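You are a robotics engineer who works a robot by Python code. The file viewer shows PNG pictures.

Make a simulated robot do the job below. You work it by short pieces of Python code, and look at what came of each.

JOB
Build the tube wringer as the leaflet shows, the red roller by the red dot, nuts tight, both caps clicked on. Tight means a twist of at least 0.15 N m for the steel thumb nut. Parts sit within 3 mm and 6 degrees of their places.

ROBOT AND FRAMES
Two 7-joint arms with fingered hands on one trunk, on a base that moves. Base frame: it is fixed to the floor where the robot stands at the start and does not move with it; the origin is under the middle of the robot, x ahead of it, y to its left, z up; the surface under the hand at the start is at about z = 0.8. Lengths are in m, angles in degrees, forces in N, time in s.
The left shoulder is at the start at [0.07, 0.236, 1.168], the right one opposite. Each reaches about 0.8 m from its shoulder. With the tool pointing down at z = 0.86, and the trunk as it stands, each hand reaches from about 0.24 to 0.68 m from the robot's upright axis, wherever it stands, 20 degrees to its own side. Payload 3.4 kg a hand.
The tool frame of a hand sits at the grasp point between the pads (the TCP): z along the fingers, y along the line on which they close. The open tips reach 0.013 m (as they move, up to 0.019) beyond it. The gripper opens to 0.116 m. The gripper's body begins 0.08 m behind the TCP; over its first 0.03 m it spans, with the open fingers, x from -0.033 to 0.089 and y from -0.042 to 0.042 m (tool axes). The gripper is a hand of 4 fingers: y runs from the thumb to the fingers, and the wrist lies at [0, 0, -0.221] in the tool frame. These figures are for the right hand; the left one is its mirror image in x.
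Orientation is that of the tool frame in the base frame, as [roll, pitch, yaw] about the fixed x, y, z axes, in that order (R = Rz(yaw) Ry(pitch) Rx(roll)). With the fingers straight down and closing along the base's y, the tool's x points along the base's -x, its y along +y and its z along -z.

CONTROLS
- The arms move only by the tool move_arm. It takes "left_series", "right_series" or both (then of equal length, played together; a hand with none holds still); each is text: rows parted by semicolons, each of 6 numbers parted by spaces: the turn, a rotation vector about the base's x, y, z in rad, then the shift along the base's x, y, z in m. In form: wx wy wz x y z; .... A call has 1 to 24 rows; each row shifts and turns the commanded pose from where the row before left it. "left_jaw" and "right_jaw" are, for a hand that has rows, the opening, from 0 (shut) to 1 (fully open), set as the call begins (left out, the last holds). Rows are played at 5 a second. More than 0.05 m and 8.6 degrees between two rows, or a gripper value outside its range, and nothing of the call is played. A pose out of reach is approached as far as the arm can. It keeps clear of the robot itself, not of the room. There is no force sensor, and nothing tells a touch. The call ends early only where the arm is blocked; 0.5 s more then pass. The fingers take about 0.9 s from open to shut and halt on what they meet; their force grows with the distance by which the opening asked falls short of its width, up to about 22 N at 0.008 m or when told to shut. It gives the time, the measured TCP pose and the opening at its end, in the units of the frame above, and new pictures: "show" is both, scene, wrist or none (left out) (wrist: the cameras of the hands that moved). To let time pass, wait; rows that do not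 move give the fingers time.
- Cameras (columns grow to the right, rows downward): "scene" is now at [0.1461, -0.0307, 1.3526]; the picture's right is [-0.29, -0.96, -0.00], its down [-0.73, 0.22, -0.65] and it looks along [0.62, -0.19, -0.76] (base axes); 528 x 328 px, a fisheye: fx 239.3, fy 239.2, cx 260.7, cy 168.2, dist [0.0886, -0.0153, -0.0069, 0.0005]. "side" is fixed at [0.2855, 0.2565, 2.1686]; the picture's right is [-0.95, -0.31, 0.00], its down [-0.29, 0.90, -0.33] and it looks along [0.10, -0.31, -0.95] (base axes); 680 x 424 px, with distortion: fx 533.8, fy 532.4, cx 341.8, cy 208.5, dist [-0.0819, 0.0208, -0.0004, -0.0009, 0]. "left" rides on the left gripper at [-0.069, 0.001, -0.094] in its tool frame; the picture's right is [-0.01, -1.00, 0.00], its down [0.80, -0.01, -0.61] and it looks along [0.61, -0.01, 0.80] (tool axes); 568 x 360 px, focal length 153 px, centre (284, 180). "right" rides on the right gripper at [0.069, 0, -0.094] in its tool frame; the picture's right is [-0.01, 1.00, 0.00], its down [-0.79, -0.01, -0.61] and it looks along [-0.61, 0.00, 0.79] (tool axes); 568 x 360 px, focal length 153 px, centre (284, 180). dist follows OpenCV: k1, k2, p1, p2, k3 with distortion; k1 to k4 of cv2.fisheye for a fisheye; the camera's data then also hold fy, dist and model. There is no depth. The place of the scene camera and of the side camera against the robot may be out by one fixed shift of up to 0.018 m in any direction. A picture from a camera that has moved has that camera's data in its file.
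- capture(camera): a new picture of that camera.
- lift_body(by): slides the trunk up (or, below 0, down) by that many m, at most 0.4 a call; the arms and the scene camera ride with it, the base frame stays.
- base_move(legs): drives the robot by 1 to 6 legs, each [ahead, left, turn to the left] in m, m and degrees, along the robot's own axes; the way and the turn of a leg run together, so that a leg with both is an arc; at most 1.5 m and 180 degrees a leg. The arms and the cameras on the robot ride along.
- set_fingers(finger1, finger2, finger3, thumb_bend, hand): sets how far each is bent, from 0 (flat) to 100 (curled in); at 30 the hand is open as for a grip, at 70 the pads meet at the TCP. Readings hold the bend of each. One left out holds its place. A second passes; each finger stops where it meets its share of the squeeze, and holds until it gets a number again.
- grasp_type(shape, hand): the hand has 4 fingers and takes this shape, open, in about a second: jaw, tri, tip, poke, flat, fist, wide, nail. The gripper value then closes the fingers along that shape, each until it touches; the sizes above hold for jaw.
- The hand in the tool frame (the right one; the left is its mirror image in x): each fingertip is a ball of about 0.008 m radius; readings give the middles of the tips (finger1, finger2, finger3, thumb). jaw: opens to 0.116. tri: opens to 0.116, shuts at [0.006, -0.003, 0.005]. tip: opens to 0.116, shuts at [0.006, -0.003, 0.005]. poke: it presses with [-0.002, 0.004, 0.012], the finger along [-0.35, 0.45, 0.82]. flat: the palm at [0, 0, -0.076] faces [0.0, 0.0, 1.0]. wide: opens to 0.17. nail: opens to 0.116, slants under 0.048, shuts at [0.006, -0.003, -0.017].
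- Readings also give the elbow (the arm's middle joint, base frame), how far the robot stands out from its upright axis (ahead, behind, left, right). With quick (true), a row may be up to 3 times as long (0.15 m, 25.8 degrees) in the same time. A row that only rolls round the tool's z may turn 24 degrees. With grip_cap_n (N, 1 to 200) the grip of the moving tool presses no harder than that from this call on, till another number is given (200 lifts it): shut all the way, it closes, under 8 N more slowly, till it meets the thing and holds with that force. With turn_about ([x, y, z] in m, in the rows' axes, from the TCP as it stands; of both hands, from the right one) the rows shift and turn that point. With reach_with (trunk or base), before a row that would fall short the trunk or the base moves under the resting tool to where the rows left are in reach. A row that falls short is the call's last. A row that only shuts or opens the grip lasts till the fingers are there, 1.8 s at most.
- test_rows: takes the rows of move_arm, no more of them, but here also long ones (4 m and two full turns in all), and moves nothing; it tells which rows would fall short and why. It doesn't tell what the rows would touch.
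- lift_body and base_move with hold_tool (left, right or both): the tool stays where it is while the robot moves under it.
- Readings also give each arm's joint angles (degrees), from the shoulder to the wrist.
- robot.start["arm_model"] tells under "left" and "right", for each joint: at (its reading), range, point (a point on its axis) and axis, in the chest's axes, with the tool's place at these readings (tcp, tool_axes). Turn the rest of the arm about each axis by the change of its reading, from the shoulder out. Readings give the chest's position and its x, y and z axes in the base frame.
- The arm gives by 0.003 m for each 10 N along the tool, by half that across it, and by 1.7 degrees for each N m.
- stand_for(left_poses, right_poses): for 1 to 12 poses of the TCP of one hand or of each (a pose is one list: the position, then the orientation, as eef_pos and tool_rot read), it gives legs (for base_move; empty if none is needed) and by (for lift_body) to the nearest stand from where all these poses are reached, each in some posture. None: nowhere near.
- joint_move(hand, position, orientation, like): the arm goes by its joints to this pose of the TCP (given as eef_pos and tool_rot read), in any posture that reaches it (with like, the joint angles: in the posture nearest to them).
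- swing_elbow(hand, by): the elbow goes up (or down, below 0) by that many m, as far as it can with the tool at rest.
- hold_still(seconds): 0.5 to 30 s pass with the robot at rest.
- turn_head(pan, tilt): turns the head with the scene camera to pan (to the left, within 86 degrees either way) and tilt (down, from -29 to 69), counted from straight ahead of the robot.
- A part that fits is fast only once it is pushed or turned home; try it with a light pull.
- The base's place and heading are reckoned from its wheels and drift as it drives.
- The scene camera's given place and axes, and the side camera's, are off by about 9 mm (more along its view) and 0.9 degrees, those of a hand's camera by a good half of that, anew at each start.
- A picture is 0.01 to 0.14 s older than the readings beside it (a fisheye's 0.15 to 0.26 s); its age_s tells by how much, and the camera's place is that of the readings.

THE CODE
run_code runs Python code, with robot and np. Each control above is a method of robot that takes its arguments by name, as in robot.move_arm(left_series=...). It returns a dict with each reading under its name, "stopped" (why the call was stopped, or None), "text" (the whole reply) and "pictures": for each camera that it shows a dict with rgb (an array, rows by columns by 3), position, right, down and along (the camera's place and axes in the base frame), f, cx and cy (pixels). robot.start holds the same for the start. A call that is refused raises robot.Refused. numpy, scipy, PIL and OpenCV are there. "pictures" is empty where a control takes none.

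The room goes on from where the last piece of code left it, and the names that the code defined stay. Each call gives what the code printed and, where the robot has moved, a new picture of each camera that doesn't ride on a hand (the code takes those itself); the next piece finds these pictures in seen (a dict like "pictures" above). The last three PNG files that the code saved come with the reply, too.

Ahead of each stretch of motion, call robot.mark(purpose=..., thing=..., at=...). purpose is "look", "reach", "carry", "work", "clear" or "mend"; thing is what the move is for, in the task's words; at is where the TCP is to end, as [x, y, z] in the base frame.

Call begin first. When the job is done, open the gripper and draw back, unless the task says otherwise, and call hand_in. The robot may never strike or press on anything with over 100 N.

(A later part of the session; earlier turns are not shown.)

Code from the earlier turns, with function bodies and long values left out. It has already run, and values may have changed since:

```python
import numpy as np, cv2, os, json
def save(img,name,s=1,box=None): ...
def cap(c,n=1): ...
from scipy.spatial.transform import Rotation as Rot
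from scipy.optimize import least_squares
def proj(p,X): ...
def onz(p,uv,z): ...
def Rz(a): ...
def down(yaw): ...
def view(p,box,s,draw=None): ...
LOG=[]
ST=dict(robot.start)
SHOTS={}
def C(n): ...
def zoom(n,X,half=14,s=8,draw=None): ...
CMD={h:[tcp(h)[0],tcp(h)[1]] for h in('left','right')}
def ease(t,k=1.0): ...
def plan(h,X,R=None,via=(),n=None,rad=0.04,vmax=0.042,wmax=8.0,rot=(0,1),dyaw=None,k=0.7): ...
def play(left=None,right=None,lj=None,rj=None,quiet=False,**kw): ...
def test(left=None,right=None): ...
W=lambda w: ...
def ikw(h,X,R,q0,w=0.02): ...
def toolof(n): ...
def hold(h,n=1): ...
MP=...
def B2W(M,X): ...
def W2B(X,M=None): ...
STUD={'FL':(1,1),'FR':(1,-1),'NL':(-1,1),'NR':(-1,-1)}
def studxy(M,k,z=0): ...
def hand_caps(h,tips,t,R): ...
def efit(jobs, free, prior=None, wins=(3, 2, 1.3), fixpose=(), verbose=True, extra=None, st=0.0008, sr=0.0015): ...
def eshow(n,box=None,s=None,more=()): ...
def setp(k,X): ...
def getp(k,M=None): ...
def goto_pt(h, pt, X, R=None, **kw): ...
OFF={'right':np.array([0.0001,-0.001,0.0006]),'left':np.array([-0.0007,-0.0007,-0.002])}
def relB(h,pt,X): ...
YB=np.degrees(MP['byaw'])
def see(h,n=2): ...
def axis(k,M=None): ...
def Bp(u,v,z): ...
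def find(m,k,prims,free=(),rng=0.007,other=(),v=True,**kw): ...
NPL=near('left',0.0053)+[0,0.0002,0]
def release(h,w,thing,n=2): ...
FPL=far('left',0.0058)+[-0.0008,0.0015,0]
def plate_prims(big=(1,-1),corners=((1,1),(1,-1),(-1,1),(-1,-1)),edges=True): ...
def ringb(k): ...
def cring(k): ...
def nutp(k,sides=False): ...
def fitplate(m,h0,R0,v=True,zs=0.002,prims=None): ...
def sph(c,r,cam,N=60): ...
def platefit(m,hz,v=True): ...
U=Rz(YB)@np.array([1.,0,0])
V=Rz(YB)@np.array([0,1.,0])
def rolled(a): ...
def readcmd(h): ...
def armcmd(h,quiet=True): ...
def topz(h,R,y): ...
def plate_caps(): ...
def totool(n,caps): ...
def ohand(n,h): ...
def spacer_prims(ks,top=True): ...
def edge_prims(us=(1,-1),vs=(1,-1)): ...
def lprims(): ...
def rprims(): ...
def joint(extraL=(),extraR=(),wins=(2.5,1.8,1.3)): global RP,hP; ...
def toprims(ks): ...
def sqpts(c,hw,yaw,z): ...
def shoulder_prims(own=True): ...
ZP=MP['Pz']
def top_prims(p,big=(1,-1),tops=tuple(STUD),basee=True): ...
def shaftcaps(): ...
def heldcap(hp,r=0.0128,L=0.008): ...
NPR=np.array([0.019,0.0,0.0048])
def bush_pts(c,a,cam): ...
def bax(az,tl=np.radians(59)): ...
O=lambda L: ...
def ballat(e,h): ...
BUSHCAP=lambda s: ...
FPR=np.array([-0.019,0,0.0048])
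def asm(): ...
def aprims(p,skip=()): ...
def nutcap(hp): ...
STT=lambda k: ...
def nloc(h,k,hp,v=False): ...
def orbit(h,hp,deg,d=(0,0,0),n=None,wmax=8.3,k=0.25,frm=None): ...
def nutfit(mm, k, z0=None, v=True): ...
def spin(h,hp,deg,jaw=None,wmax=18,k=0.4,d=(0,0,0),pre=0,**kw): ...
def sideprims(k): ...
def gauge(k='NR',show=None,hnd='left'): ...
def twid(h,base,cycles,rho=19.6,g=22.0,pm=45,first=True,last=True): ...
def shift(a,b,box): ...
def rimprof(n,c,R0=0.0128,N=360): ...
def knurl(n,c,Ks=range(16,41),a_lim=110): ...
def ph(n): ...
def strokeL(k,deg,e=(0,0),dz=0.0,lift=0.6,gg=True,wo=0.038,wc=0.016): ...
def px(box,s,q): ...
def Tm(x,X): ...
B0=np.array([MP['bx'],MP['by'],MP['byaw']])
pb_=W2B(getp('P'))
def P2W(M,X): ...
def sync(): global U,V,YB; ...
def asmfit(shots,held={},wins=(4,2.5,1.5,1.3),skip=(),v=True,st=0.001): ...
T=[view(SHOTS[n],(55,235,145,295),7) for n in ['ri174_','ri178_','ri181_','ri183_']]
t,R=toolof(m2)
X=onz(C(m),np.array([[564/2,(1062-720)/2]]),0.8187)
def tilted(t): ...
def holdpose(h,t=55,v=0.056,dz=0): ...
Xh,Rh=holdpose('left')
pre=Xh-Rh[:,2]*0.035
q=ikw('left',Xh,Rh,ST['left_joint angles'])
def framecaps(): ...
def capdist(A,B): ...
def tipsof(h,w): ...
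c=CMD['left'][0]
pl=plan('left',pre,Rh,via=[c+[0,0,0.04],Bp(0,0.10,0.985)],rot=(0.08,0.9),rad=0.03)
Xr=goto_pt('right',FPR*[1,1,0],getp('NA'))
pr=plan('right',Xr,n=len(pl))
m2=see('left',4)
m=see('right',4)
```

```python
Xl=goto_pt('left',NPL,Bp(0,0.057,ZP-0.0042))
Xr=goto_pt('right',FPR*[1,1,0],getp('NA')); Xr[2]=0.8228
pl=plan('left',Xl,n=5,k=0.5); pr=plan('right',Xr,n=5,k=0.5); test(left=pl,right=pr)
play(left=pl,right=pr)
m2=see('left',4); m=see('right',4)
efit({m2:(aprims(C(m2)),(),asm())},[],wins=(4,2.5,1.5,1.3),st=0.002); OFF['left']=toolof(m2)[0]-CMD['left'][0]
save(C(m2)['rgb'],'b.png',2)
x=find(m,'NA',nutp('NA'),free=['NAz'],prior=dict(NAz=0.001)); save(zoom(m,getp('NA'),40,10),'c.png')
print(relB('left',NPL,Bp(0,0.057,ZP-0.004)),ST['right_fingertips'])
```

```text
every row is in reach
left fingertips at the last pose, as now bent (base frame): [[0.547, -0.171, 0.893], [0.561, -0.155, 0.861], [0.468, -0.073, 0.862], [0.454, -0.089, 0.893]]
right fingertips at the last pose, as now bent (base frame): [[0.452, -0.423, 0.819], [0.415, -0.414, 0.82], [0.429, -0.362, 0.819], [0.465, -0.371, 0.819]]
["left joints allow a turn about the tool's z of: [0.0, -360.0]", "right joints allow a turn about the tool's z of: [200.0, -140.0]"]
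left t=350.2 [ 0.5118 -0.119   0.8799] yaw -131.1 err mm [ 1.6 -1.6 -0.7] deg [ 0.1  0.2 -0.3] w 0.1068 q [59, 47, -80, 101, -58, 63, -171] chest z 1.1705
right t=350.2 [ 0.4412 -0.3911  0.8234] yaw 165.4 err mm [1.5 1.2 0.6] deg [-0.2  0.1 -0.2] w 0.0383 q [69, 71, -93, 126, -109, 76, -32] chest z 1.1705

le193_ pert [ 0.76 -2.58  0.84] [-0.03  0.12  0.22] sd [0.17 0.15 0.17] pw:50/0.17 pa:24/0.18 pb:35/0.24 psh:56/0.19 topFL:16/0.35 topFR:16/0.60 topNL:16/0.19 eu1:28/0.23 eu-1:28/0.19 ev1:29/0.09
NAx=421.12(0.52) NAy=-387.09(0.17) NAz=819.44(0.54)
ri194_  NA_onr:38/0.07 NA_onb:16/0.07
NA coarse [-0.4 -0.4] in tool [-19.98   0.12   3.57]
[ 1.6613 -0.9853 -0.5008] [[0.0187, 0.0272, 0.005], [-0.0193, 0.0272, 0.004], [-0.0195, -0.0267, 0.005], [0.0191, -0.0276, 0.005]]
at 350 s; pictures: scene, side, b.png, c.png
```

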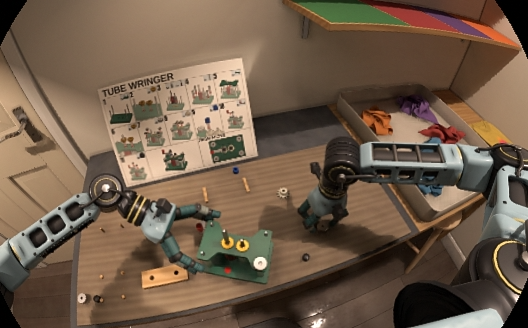

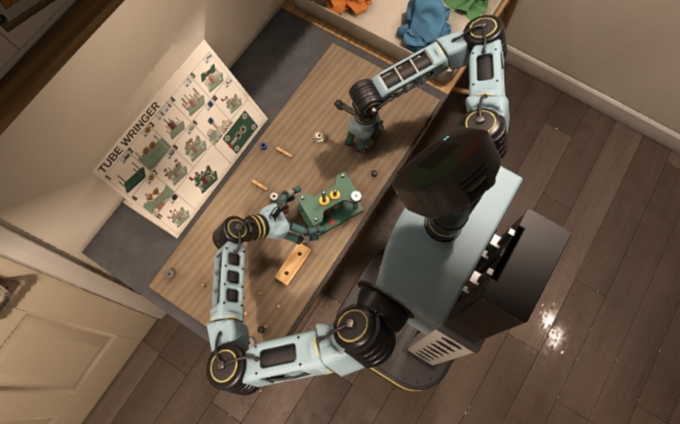

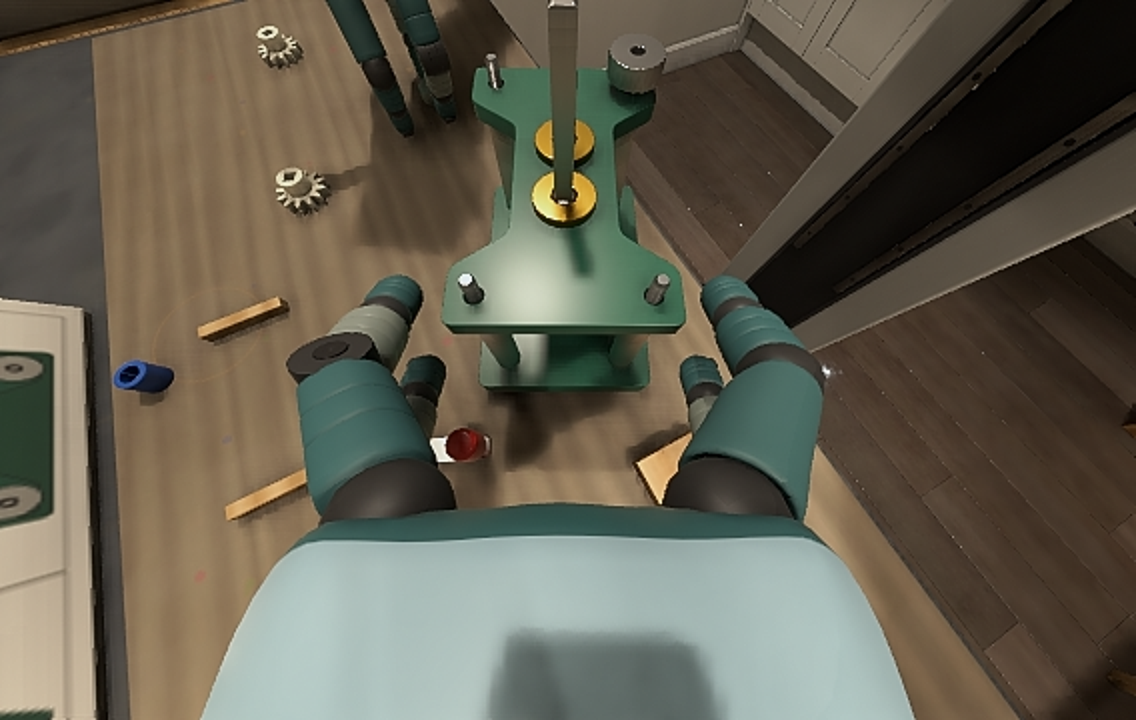

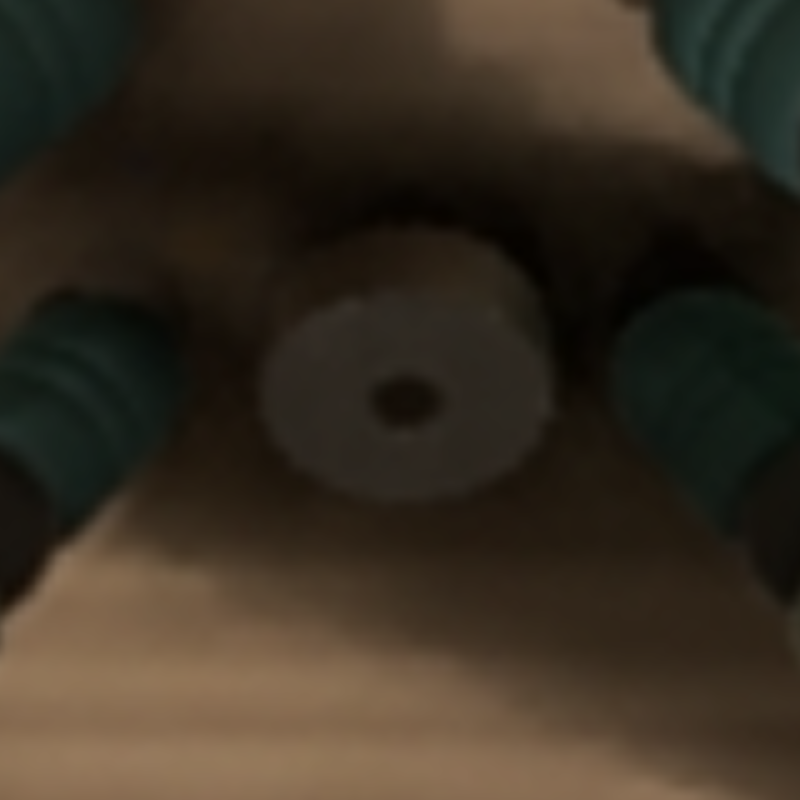

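```python
play(left=hold('left'),right=plan('right',CMD['right'][0]+[-0.0004,0,-0.0004],n=1),lj=W(0.078),rj=W(0.018),grip_cap_n=12)
m2=see('left',4); m=see('right',4)
efit({m2:(aprims(C(m2)),(),asm())},[],wins=(4,2.5,1.5,1.3),st=0.002); OFF['left']=toolof(m2)[0]-CMD['left'][0]
save(C(m2)['rgb'],'b.png',2)
x=find(m,'NA',nutp('NA'),free=['NAz'],prior=dict(NAz=0.001),rng=0.003); save(zoom(m,getp('NA'),40,10),'c.png')
print(relB('left',NPL,Bp(0,0.057,ZP-0.004)),ST['right_fingertips'],ST['left_fingertips'])
```

```text
["left joints allow a turn about the tool's z of: [0.0, -360.0]", "right joints allow a turn about the tool's z of: [200.0, -140.0]"]
left t=352.0 [ 0.5116 -0.1189  0.8797] yaw -131.4 err mm [ 1.4 -1.5 -0.9] deg [ 0.1 -0.  -0.3] w 0.0687 q [59, 46, -80, 101, -59, 63, -171] chest z 1.1707
right t=352.0 [ 0.4408 -0.3911  0.8239] yaw 165.4 err mm [1.5 1.2 1.5] deg [-0.2  0.1 -0.2] w 0.0185 q [69, 71, -93, 126, -109, 76, -32] chest z 1.1707

le195_ pert [ 0.84 -0.3   1.29] [-0.03  0.1   0.15] sd [0.17 0.17 0.21] pw:50/0.17 pa:8/0.38 pb:33/0.50 psh:55/0.55 topFL:16/0.20 topFR:16/0.27 topNL:16/0.20 eu1:23/0.19 eu-1:23/0.16 ev1:23/0.19
NAx=421.54(0.80) NAy=-386.83(0.26) NAz=819.36(0.81)
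ri196_  NA_onr:27/0.21 NA_onb:16/0.08
NA coarse [ 0.6 -0. ] in tool [-19.24  -0.33   3.79]
[ 1.1945 -1.1242 -0.4835] [[0.0194, 0.0171, 0.0054], [-0.0192, 0.0194, 0.0056], [-0.0189, -0.0193, 0.0054], [0.0197, -0.0168, 0.0043]] [[-0.0188, 0.048, 0.0034], [0.0194, 0.0353, 0.0039], [0.0189, -0.034, 0.0045], [-0.019, -0.0472, 0.0036]]
at 352 s; pictures: scene, side, b.png, c.png
```

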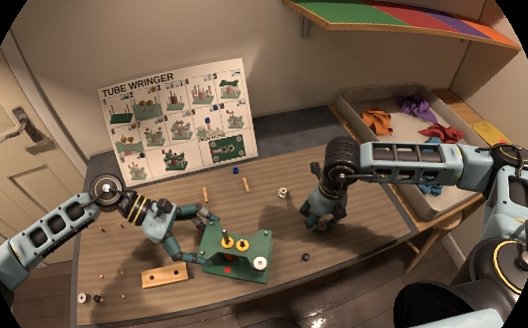

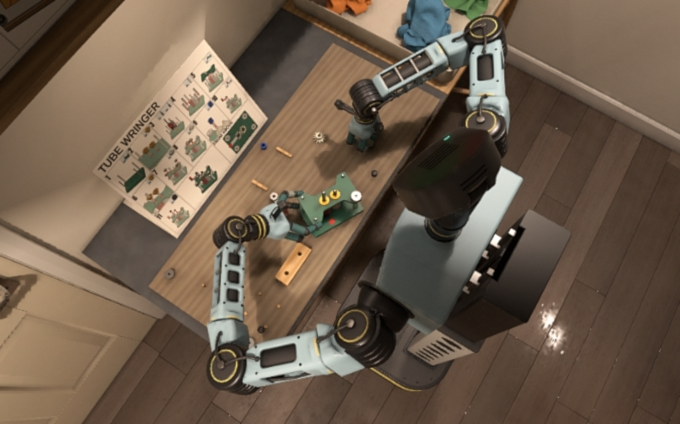

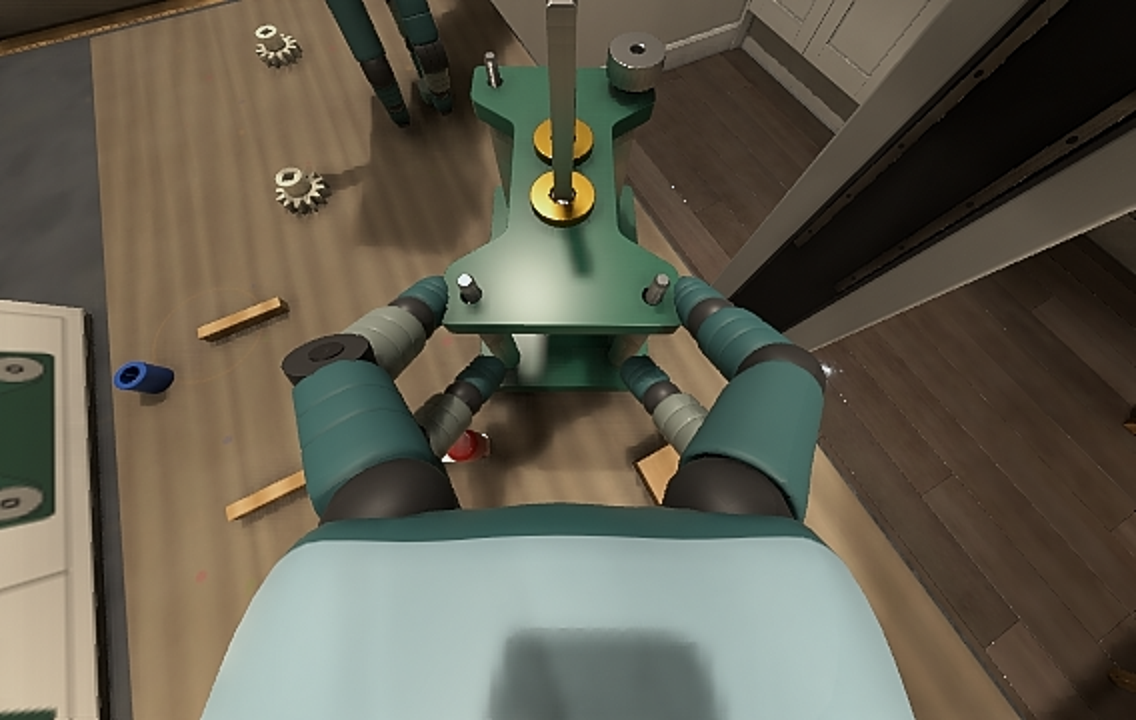

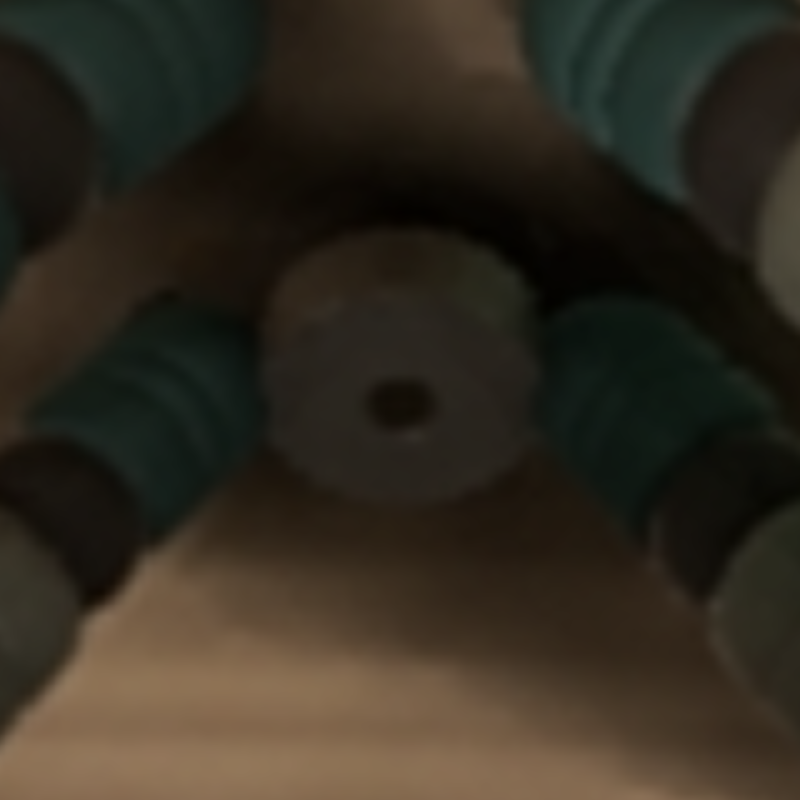

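```python
t,R=toolof(m2); F=[t+R@np.array(f) for f in ST['left_fingertips']]
print([((W2B(f)-[0,0,ZP-MP['bz']])*1000).round(1) for f in F])
save(np.vstack([view(C('le193_'),(185,110,385,200),6),view(C(m2),(185,110,385,200),6,[(np.array(F),(255,0,0))])]),'a.png')
s_=cap('scene',6); save(view(s_,(170,195,290,295),9),'b.png')
s_=cap('side',6); save(view(s_,(265,165,385,255),9),'c.png')
```

```text
[array([49. , 57.4, -3.6]), array([ 36.4,  79. , -35.1]), array([-32.9,  78.4, -35.1]), array([-46.2,  57.4,  -3.5])]
at 352 s; pictures: a.png, b.png, c.png
```

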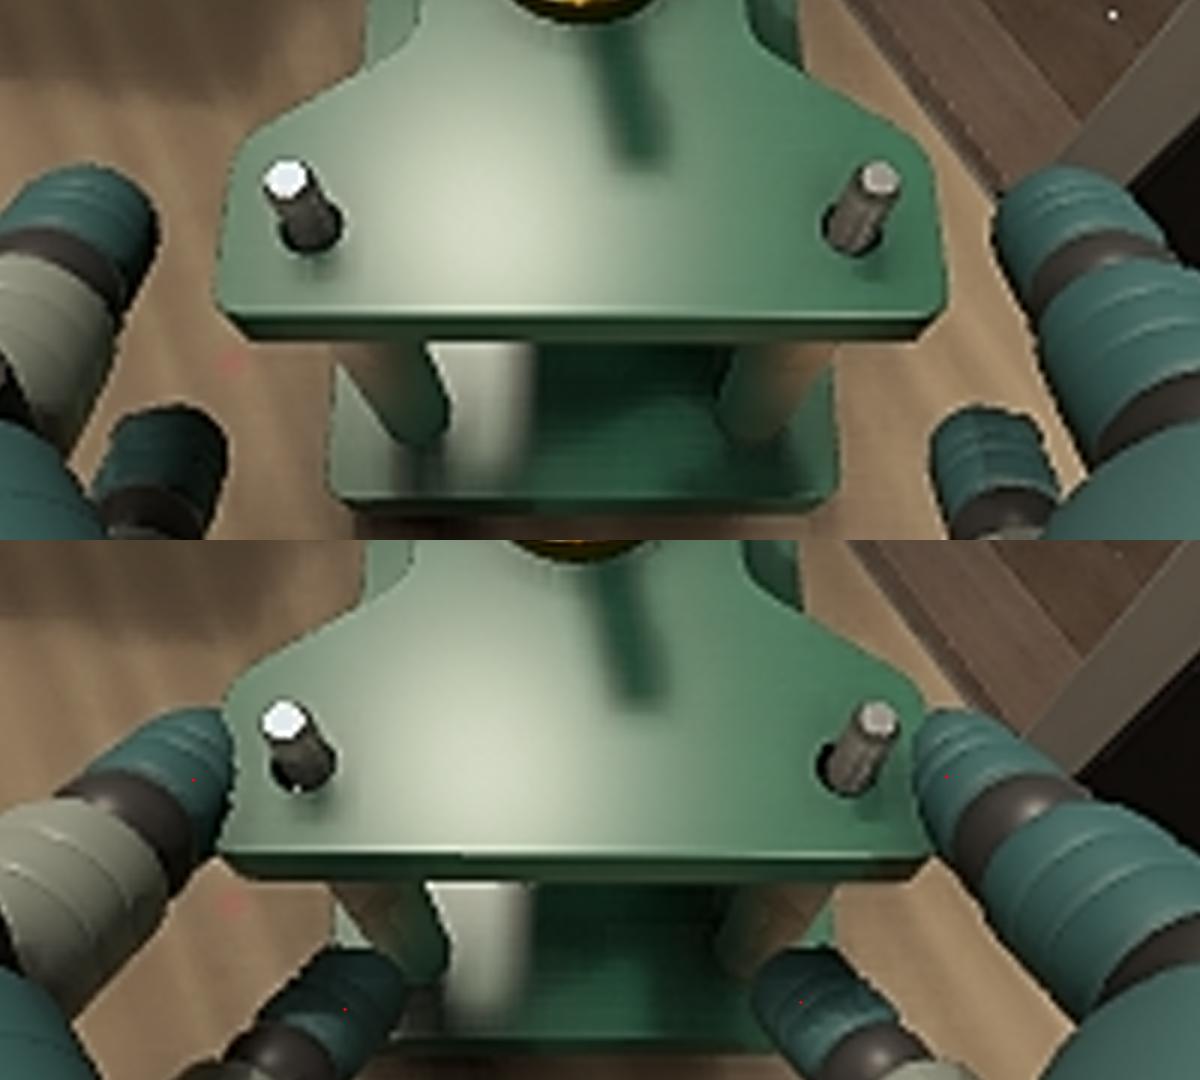

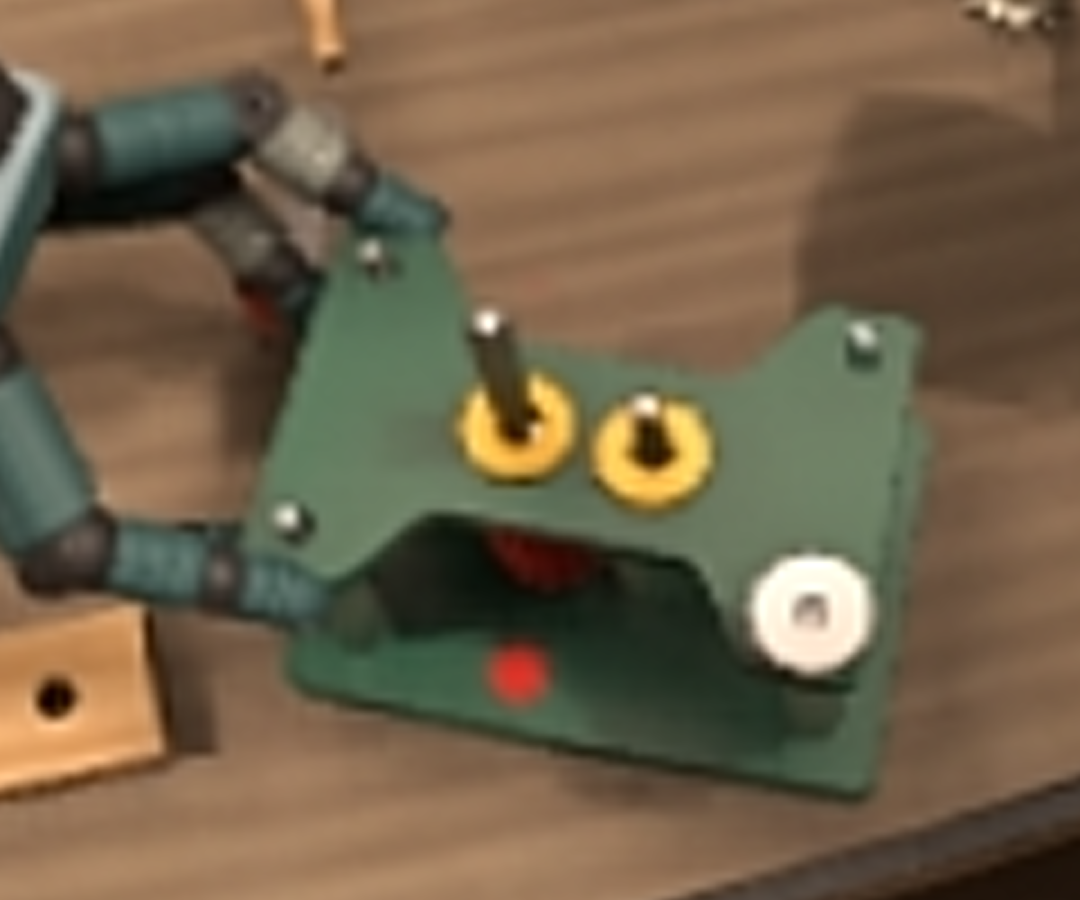

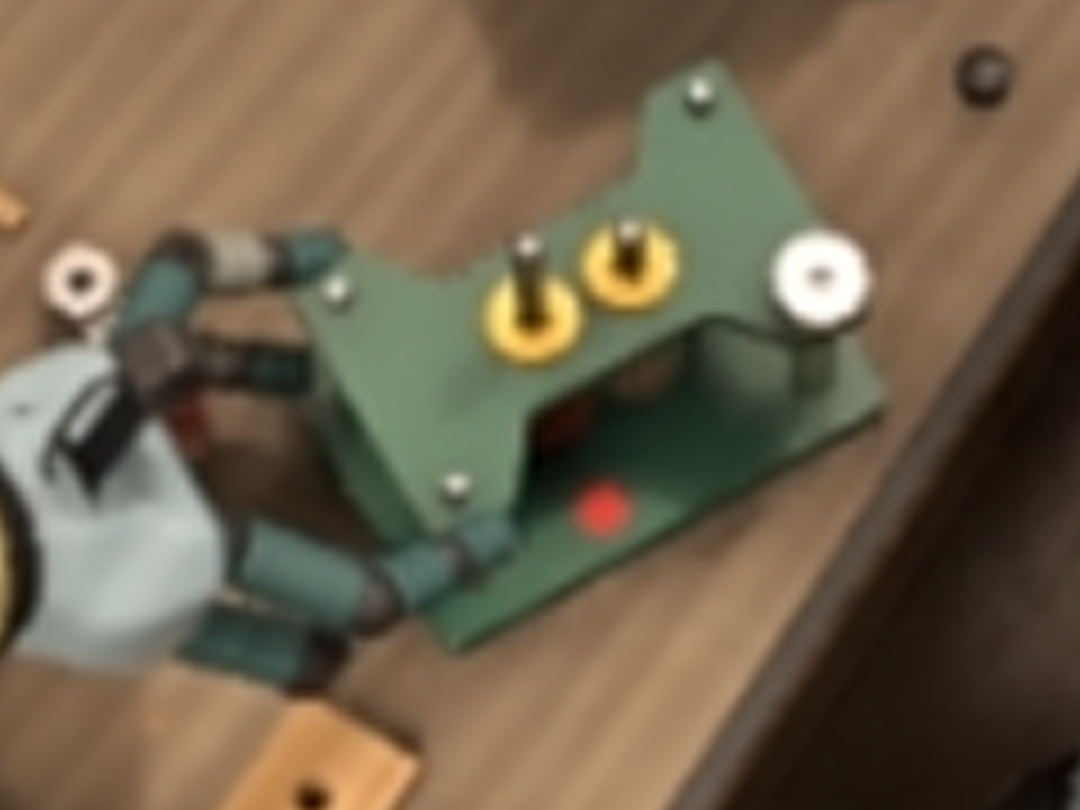

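```python
c,R=CMD['left']; b1=np.array([MP['bx'],MP['by'],0]); dy=np.degrees(B0[2]-MP['byaw']); b0=np.array([B0[0],B0[1],0])
g1=c+R@NPL; g0=b0+Rz(dy)@(g1-b1)
pl=[]
for i in range(1,13):
    s=ease(i/12,0.6); Rn=Rz(dy*s)@R; pl.append((g1+(g0-g1)*s-Rn@NPL+[0,0,-0.0005*s],Rn))
cr=CMD['right'][0]; pr=plan('right',cr+[0,0,0.095]+0.02*V,via=[cr+[0,0,0.05]],n=12,k=1.0)
test(left=pl,right=pr)
robot.mark(purpose='mend',thing='frame of the wringer, slid back to its first place',at=pl[-1][0].tolist())
play(left=pl,right=pr,grip_cap_n=200)
MP['bx'],MP['by'],MP['byaw']=map(float,B0); sync()
m2=see('left',4); m=see('right',4)
save(np.vstack([view(C(m2),(0,0,568,300),2,[(np.vstack([q.fn(MP,C(m2)['position']) for q in aprims(C(m2))]),(0,255,255))]),view(C(m),(0,0,568,330),2,[(np.vstack([q.fn(MP,C(m)['position']) for q in aprims(C(m))]),(0,255,255))])]),'a.png')
print(ST['right_fingertips'],ST['left_fingertips'])
```

```text
every row is in reach
left fingertips at the last pose, as now bent (base frame): [[0.536, -0.147, 0.893], [0.529, -0.123, 0.862], [0.462, -0.106, 0.862], [0.444, -0.124, 0.893]]
right fingertips at the last pose, as now bent (base frame): [[0.467, -0.399, 0.913], [0.43, -0.391, 0.914], [0.439, -0.354, 0.914], [0.475, -0.366, 0.913]]
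["left joints allow a turn about the tool's z of: [30.0, -360.0]", "right joints allow a turn about the tool's z of: [200.0, -140.0]"]
left t=355.1 [ 0.4919 -0.1246  0.8813] yaw -106.2 err mm [-1.4 -4.6  1.2] deg [-0.4 -0.7 -0.6] w 0.0808 q [56, 60, -86, 124, -79, 32, -141] chest z 1.1713
right t=355.1 [ 0.4524 -0.3781  0.9183] yaw 165.4 err mm [-0.1 -0.9  0.9] deg [-0.1  0.  -0.2] w 0.0179 q [78, 70, -83, 130, -96, 89, -30] chest z 1.1713
frame: shift [0. 0.] turn 0.0
[[0.0194, 0.0171, 0.0054], [-0.0189, 0.0173, 0.0049], [-0.0186, -0.0168, 0.0053], [0.0197, -0.0168, 0.0043]] [[-0.0191, 0.0515, 0.0052], [0.0196, 0.0464, 0.0052], [0.0191, -0.0474, 0.0051], [-0.0172, -0.0464, 0.0054]]
at 355 s; pictures: scene, side, a.png
```

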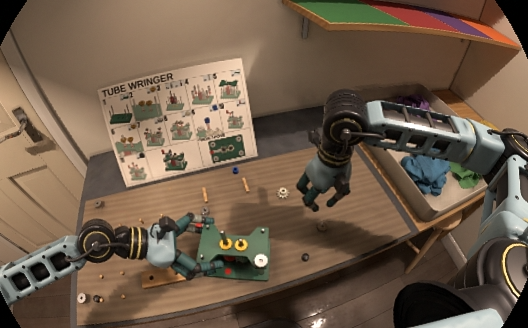

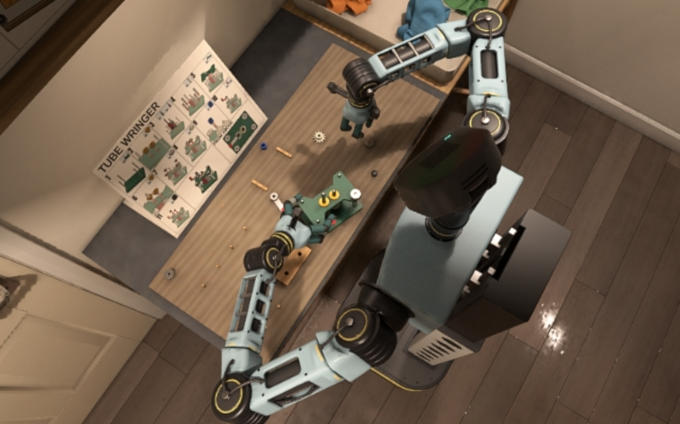

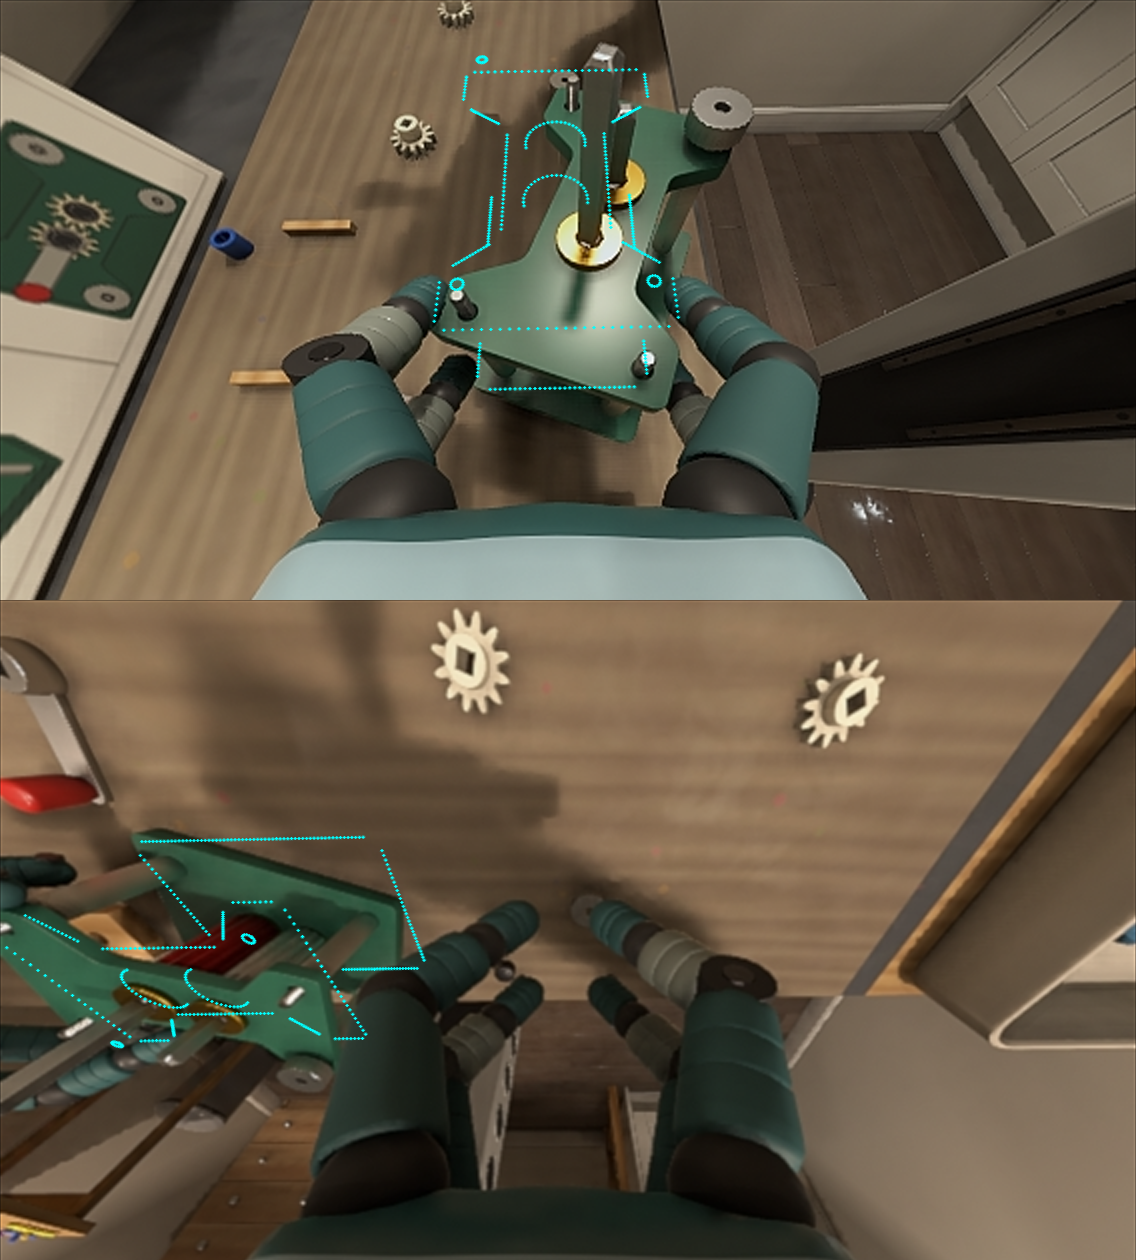

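```python
def asm_from_pts(m,pts):
    def f(x):
        M=dict(MP); M['bx'],M['by'],M['byaw']=x
        return np.concatenate([proj(C(m),fn(M))[0]-np.array(q) for fn,q in pts])
    r=least_squares(f,[MP['bx'],MP['by'],MP['byaw']],x_scale=[0.01,0.01,0.1]); MP['bx'],MP['by'],MP['byaw']=map(float,r.x); print(r.fun.round(1)); sync()
st_=lambda k:(lambda M:studxy(M,k,M['sz']))
asm_from_pts(m2,[(st_('FL'),(457/2,296/2)),(st_('NL'),(648/2,359/2)),(st_('FR'),(572/2,80/2))])
asmfit([m2,m])
save(eshow(m2),'a.png')
t,R=toolof(m2); F=[t+R@np.array(f) for f in ST['left_fingertips']]
print([((W2B(f)-[0,0,ZP-MP['bz']])*1000).round(1) for f in F]); print('true-cmd',(t-CMD['left'][0])*1000,np.degrees(Rot.from_matrix(R@CMD['left'][1].T).as_rotvec()))
print('nut',onz(C(m),np.array([[587/2,(910-600)/2]]),0.819),getp('NA'))
s_=cap('scene',6); save(view(s_,(170,195,340,295),7),'b.png')
s_=cap('side',6); save(view(s_,(265,125,395,255),8),'c.png')
print(LOG[-1][1]); print(LOG[-2][1])
```

```text
[-0.9  0.2  0.8  0.7  0.1 -2.2]
frame: shift [-12.9  24.3] turn -20.6
bx=463.70(0.73) by=-170.11(0.72) byaw=-34.95(0.09)
le197_ pert [0.58 0.1  0.83] [-0.06  0.    0.  ] sd [0.73 0.72 0.2 ] pw:49/0.23 pa:14/0.13 pb:32/0.14 psh:51/0.06 topFL:16/0.86 topFR:16/0.20 topNL:16/0.60 eu-1:11/0.54 ev1:18/0.21 bush:9/0.60
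ri198_ pert [-0.58  0.03  0.48] [-0.01 -0.02  0.02] sd [0.73 0.72 0.31] pw:31/0.17 pa:8/0.09 pb:22/0.09 psh:37/0.22 topFR:16/0.50 topNL:5/0.34 eu1:60/0.07 eu-1:3/0.23 ev1:22/0.24 ev-1:12/0.03 bush:8/0.26
frame: shift [-12.8  21. ] turn -20.5
[array([51.8, 57. , -2.1]), array([ 39.8,  76.1, -34. ]), array([-48.3,  43.9, -34.6]), array([-40.6,  24.5,  -4.9])]
true-cmd [-0.1737 -5.0918  2.1282] [-0.4585 -0.5615 -0.5918]
nut [ 0.421  -0.3852  0.819 ] [ 0.4215 -0.3868  0.8194]
time: 355.1
left_eef_pos: [0.4919, -0.1246, 0.8813]
left_tool_rot: [178.6, 55.2, 73.8]
left_gripper_width: 0.0808
left_shape: jaw
left_bend: [41.0, 43.0, 43.0, 42.0]
left_fingertips: [[-0.0191, 0.0515, 0.0052], [0.0196, 0.0464, 0.0052], [0.0191, -0.0474, 0.0051], [-0.0172, -0.0464, 0.0054]]
left_joint angles: [55.5, 59.9, -85.5, 123.9, -79.0, 32.5, -140.7]
left_elbow: [0.4609, 0.3411, 1.0799]
right_eef_pos: [0.4524, -0.3781, 0.9183]
right_tool_rot: [179.9, 0.0, -14.6]
right_gripper_width: 0.0179
right_shape: jaw
right_bend: [64.0, 64.0, 64.0, 64.0]
right_fingertips: [[0.0194, 0.0171, 0.0054], [-0.0189, 0.0173, 0.0049], [-0.0186, -0.0168, 0.0053], [0.0197, -0.0168, 0.0043]]
right_joint angles: [78.0, 70.3, -83.3, 129.9, -96.2, 89.2, -29.6]
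right_elbow: [0.2207, -0.5717, 1.1476]
left joints allow a turn about the tool's z of: [30.0, -360.0]
right joints allow a turn about the tool's z of: [200.0, -140.0]
trunk travel left (down, up): [-0.675, 0.265]
robot x, y, heading: [0.1527, -0.0573, -13.8]
stands out: [0.463, 0.263, 0.52, 0.55]
chest position: [0.1546, -0.0592, 1.1713]
chest axes: [[0.9713, -0.238, -0.0015], [0.238, 0.9713, 0.0017], [0.0011, -0.002, 1.0]]
head pan, tilt: [-16.9, 49.6]
time: 352.0
left_eef_pos: [0.5116, -0.1189, 0.8797]
left_tool_rot: [-179.9, 54.9, 48.6]
left_gripper_width: 0.0687
left_shape: jaw
left_bend: [43.0, 52.0, 52.0, 44.0]
left_fingertips: [[-0.0188, 0.048, 0.0034], [0.0194, 0.0353, 0.0039], [0.0189, -0.034, 0.0045], [-0.019, -0.0472, 0.0036]]
left_joint angles: [58.8, 46.5, -80.5, 101.4, -58.6, 62.6, -171.4]
left_elbow: [0.4942, 0.2829, 1.0666]
right_eef_pos: [0.4408, -0.3911, 0.8239]
right_tool_rot: [179.8, 0.1, -14.6]
right_gripper_width: 0.0185
right_shape: jaw
right_bend: [64.0, 63.0, 63.0, 64.0]
right_fingertips: [[0.0194, 0.0171, 0.0054], [-0.0192, 0.0194, 0.0056], [-0.0189, -0.0193, 0.0054], [0.0197, -0.0168, 0.0043]]
right_joint angles: [69.2, 71.3, -92.8, 126.2, -109.2, 76.3, -31.6]
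right_elbow: [0.2073, -0.572, 1.127]
left joints allow a turn about the tool's z of: [0.0, -360.0]
right joints allow a turn about the tool's z of: [200.0, -140.0]
trunk travel left (down, up): [-0.675, 0.265]
robot x, y, heading: [0.1527, -0.0573, -13.8]
stands out: [0.503, 0.263, 0.483, 0.551]
chest position: [0.1557, -0.0583, 1.1707]
chest axes: [[0.9712, -0.2381, -0.0018], [0.2381, 0.9713, 0.0003], [0.0017, -0.0007, 1.0]]
head pan, tilt: [-16.9, 49.6]
at 355 s; pictures: a.png, b.png, c.png
```

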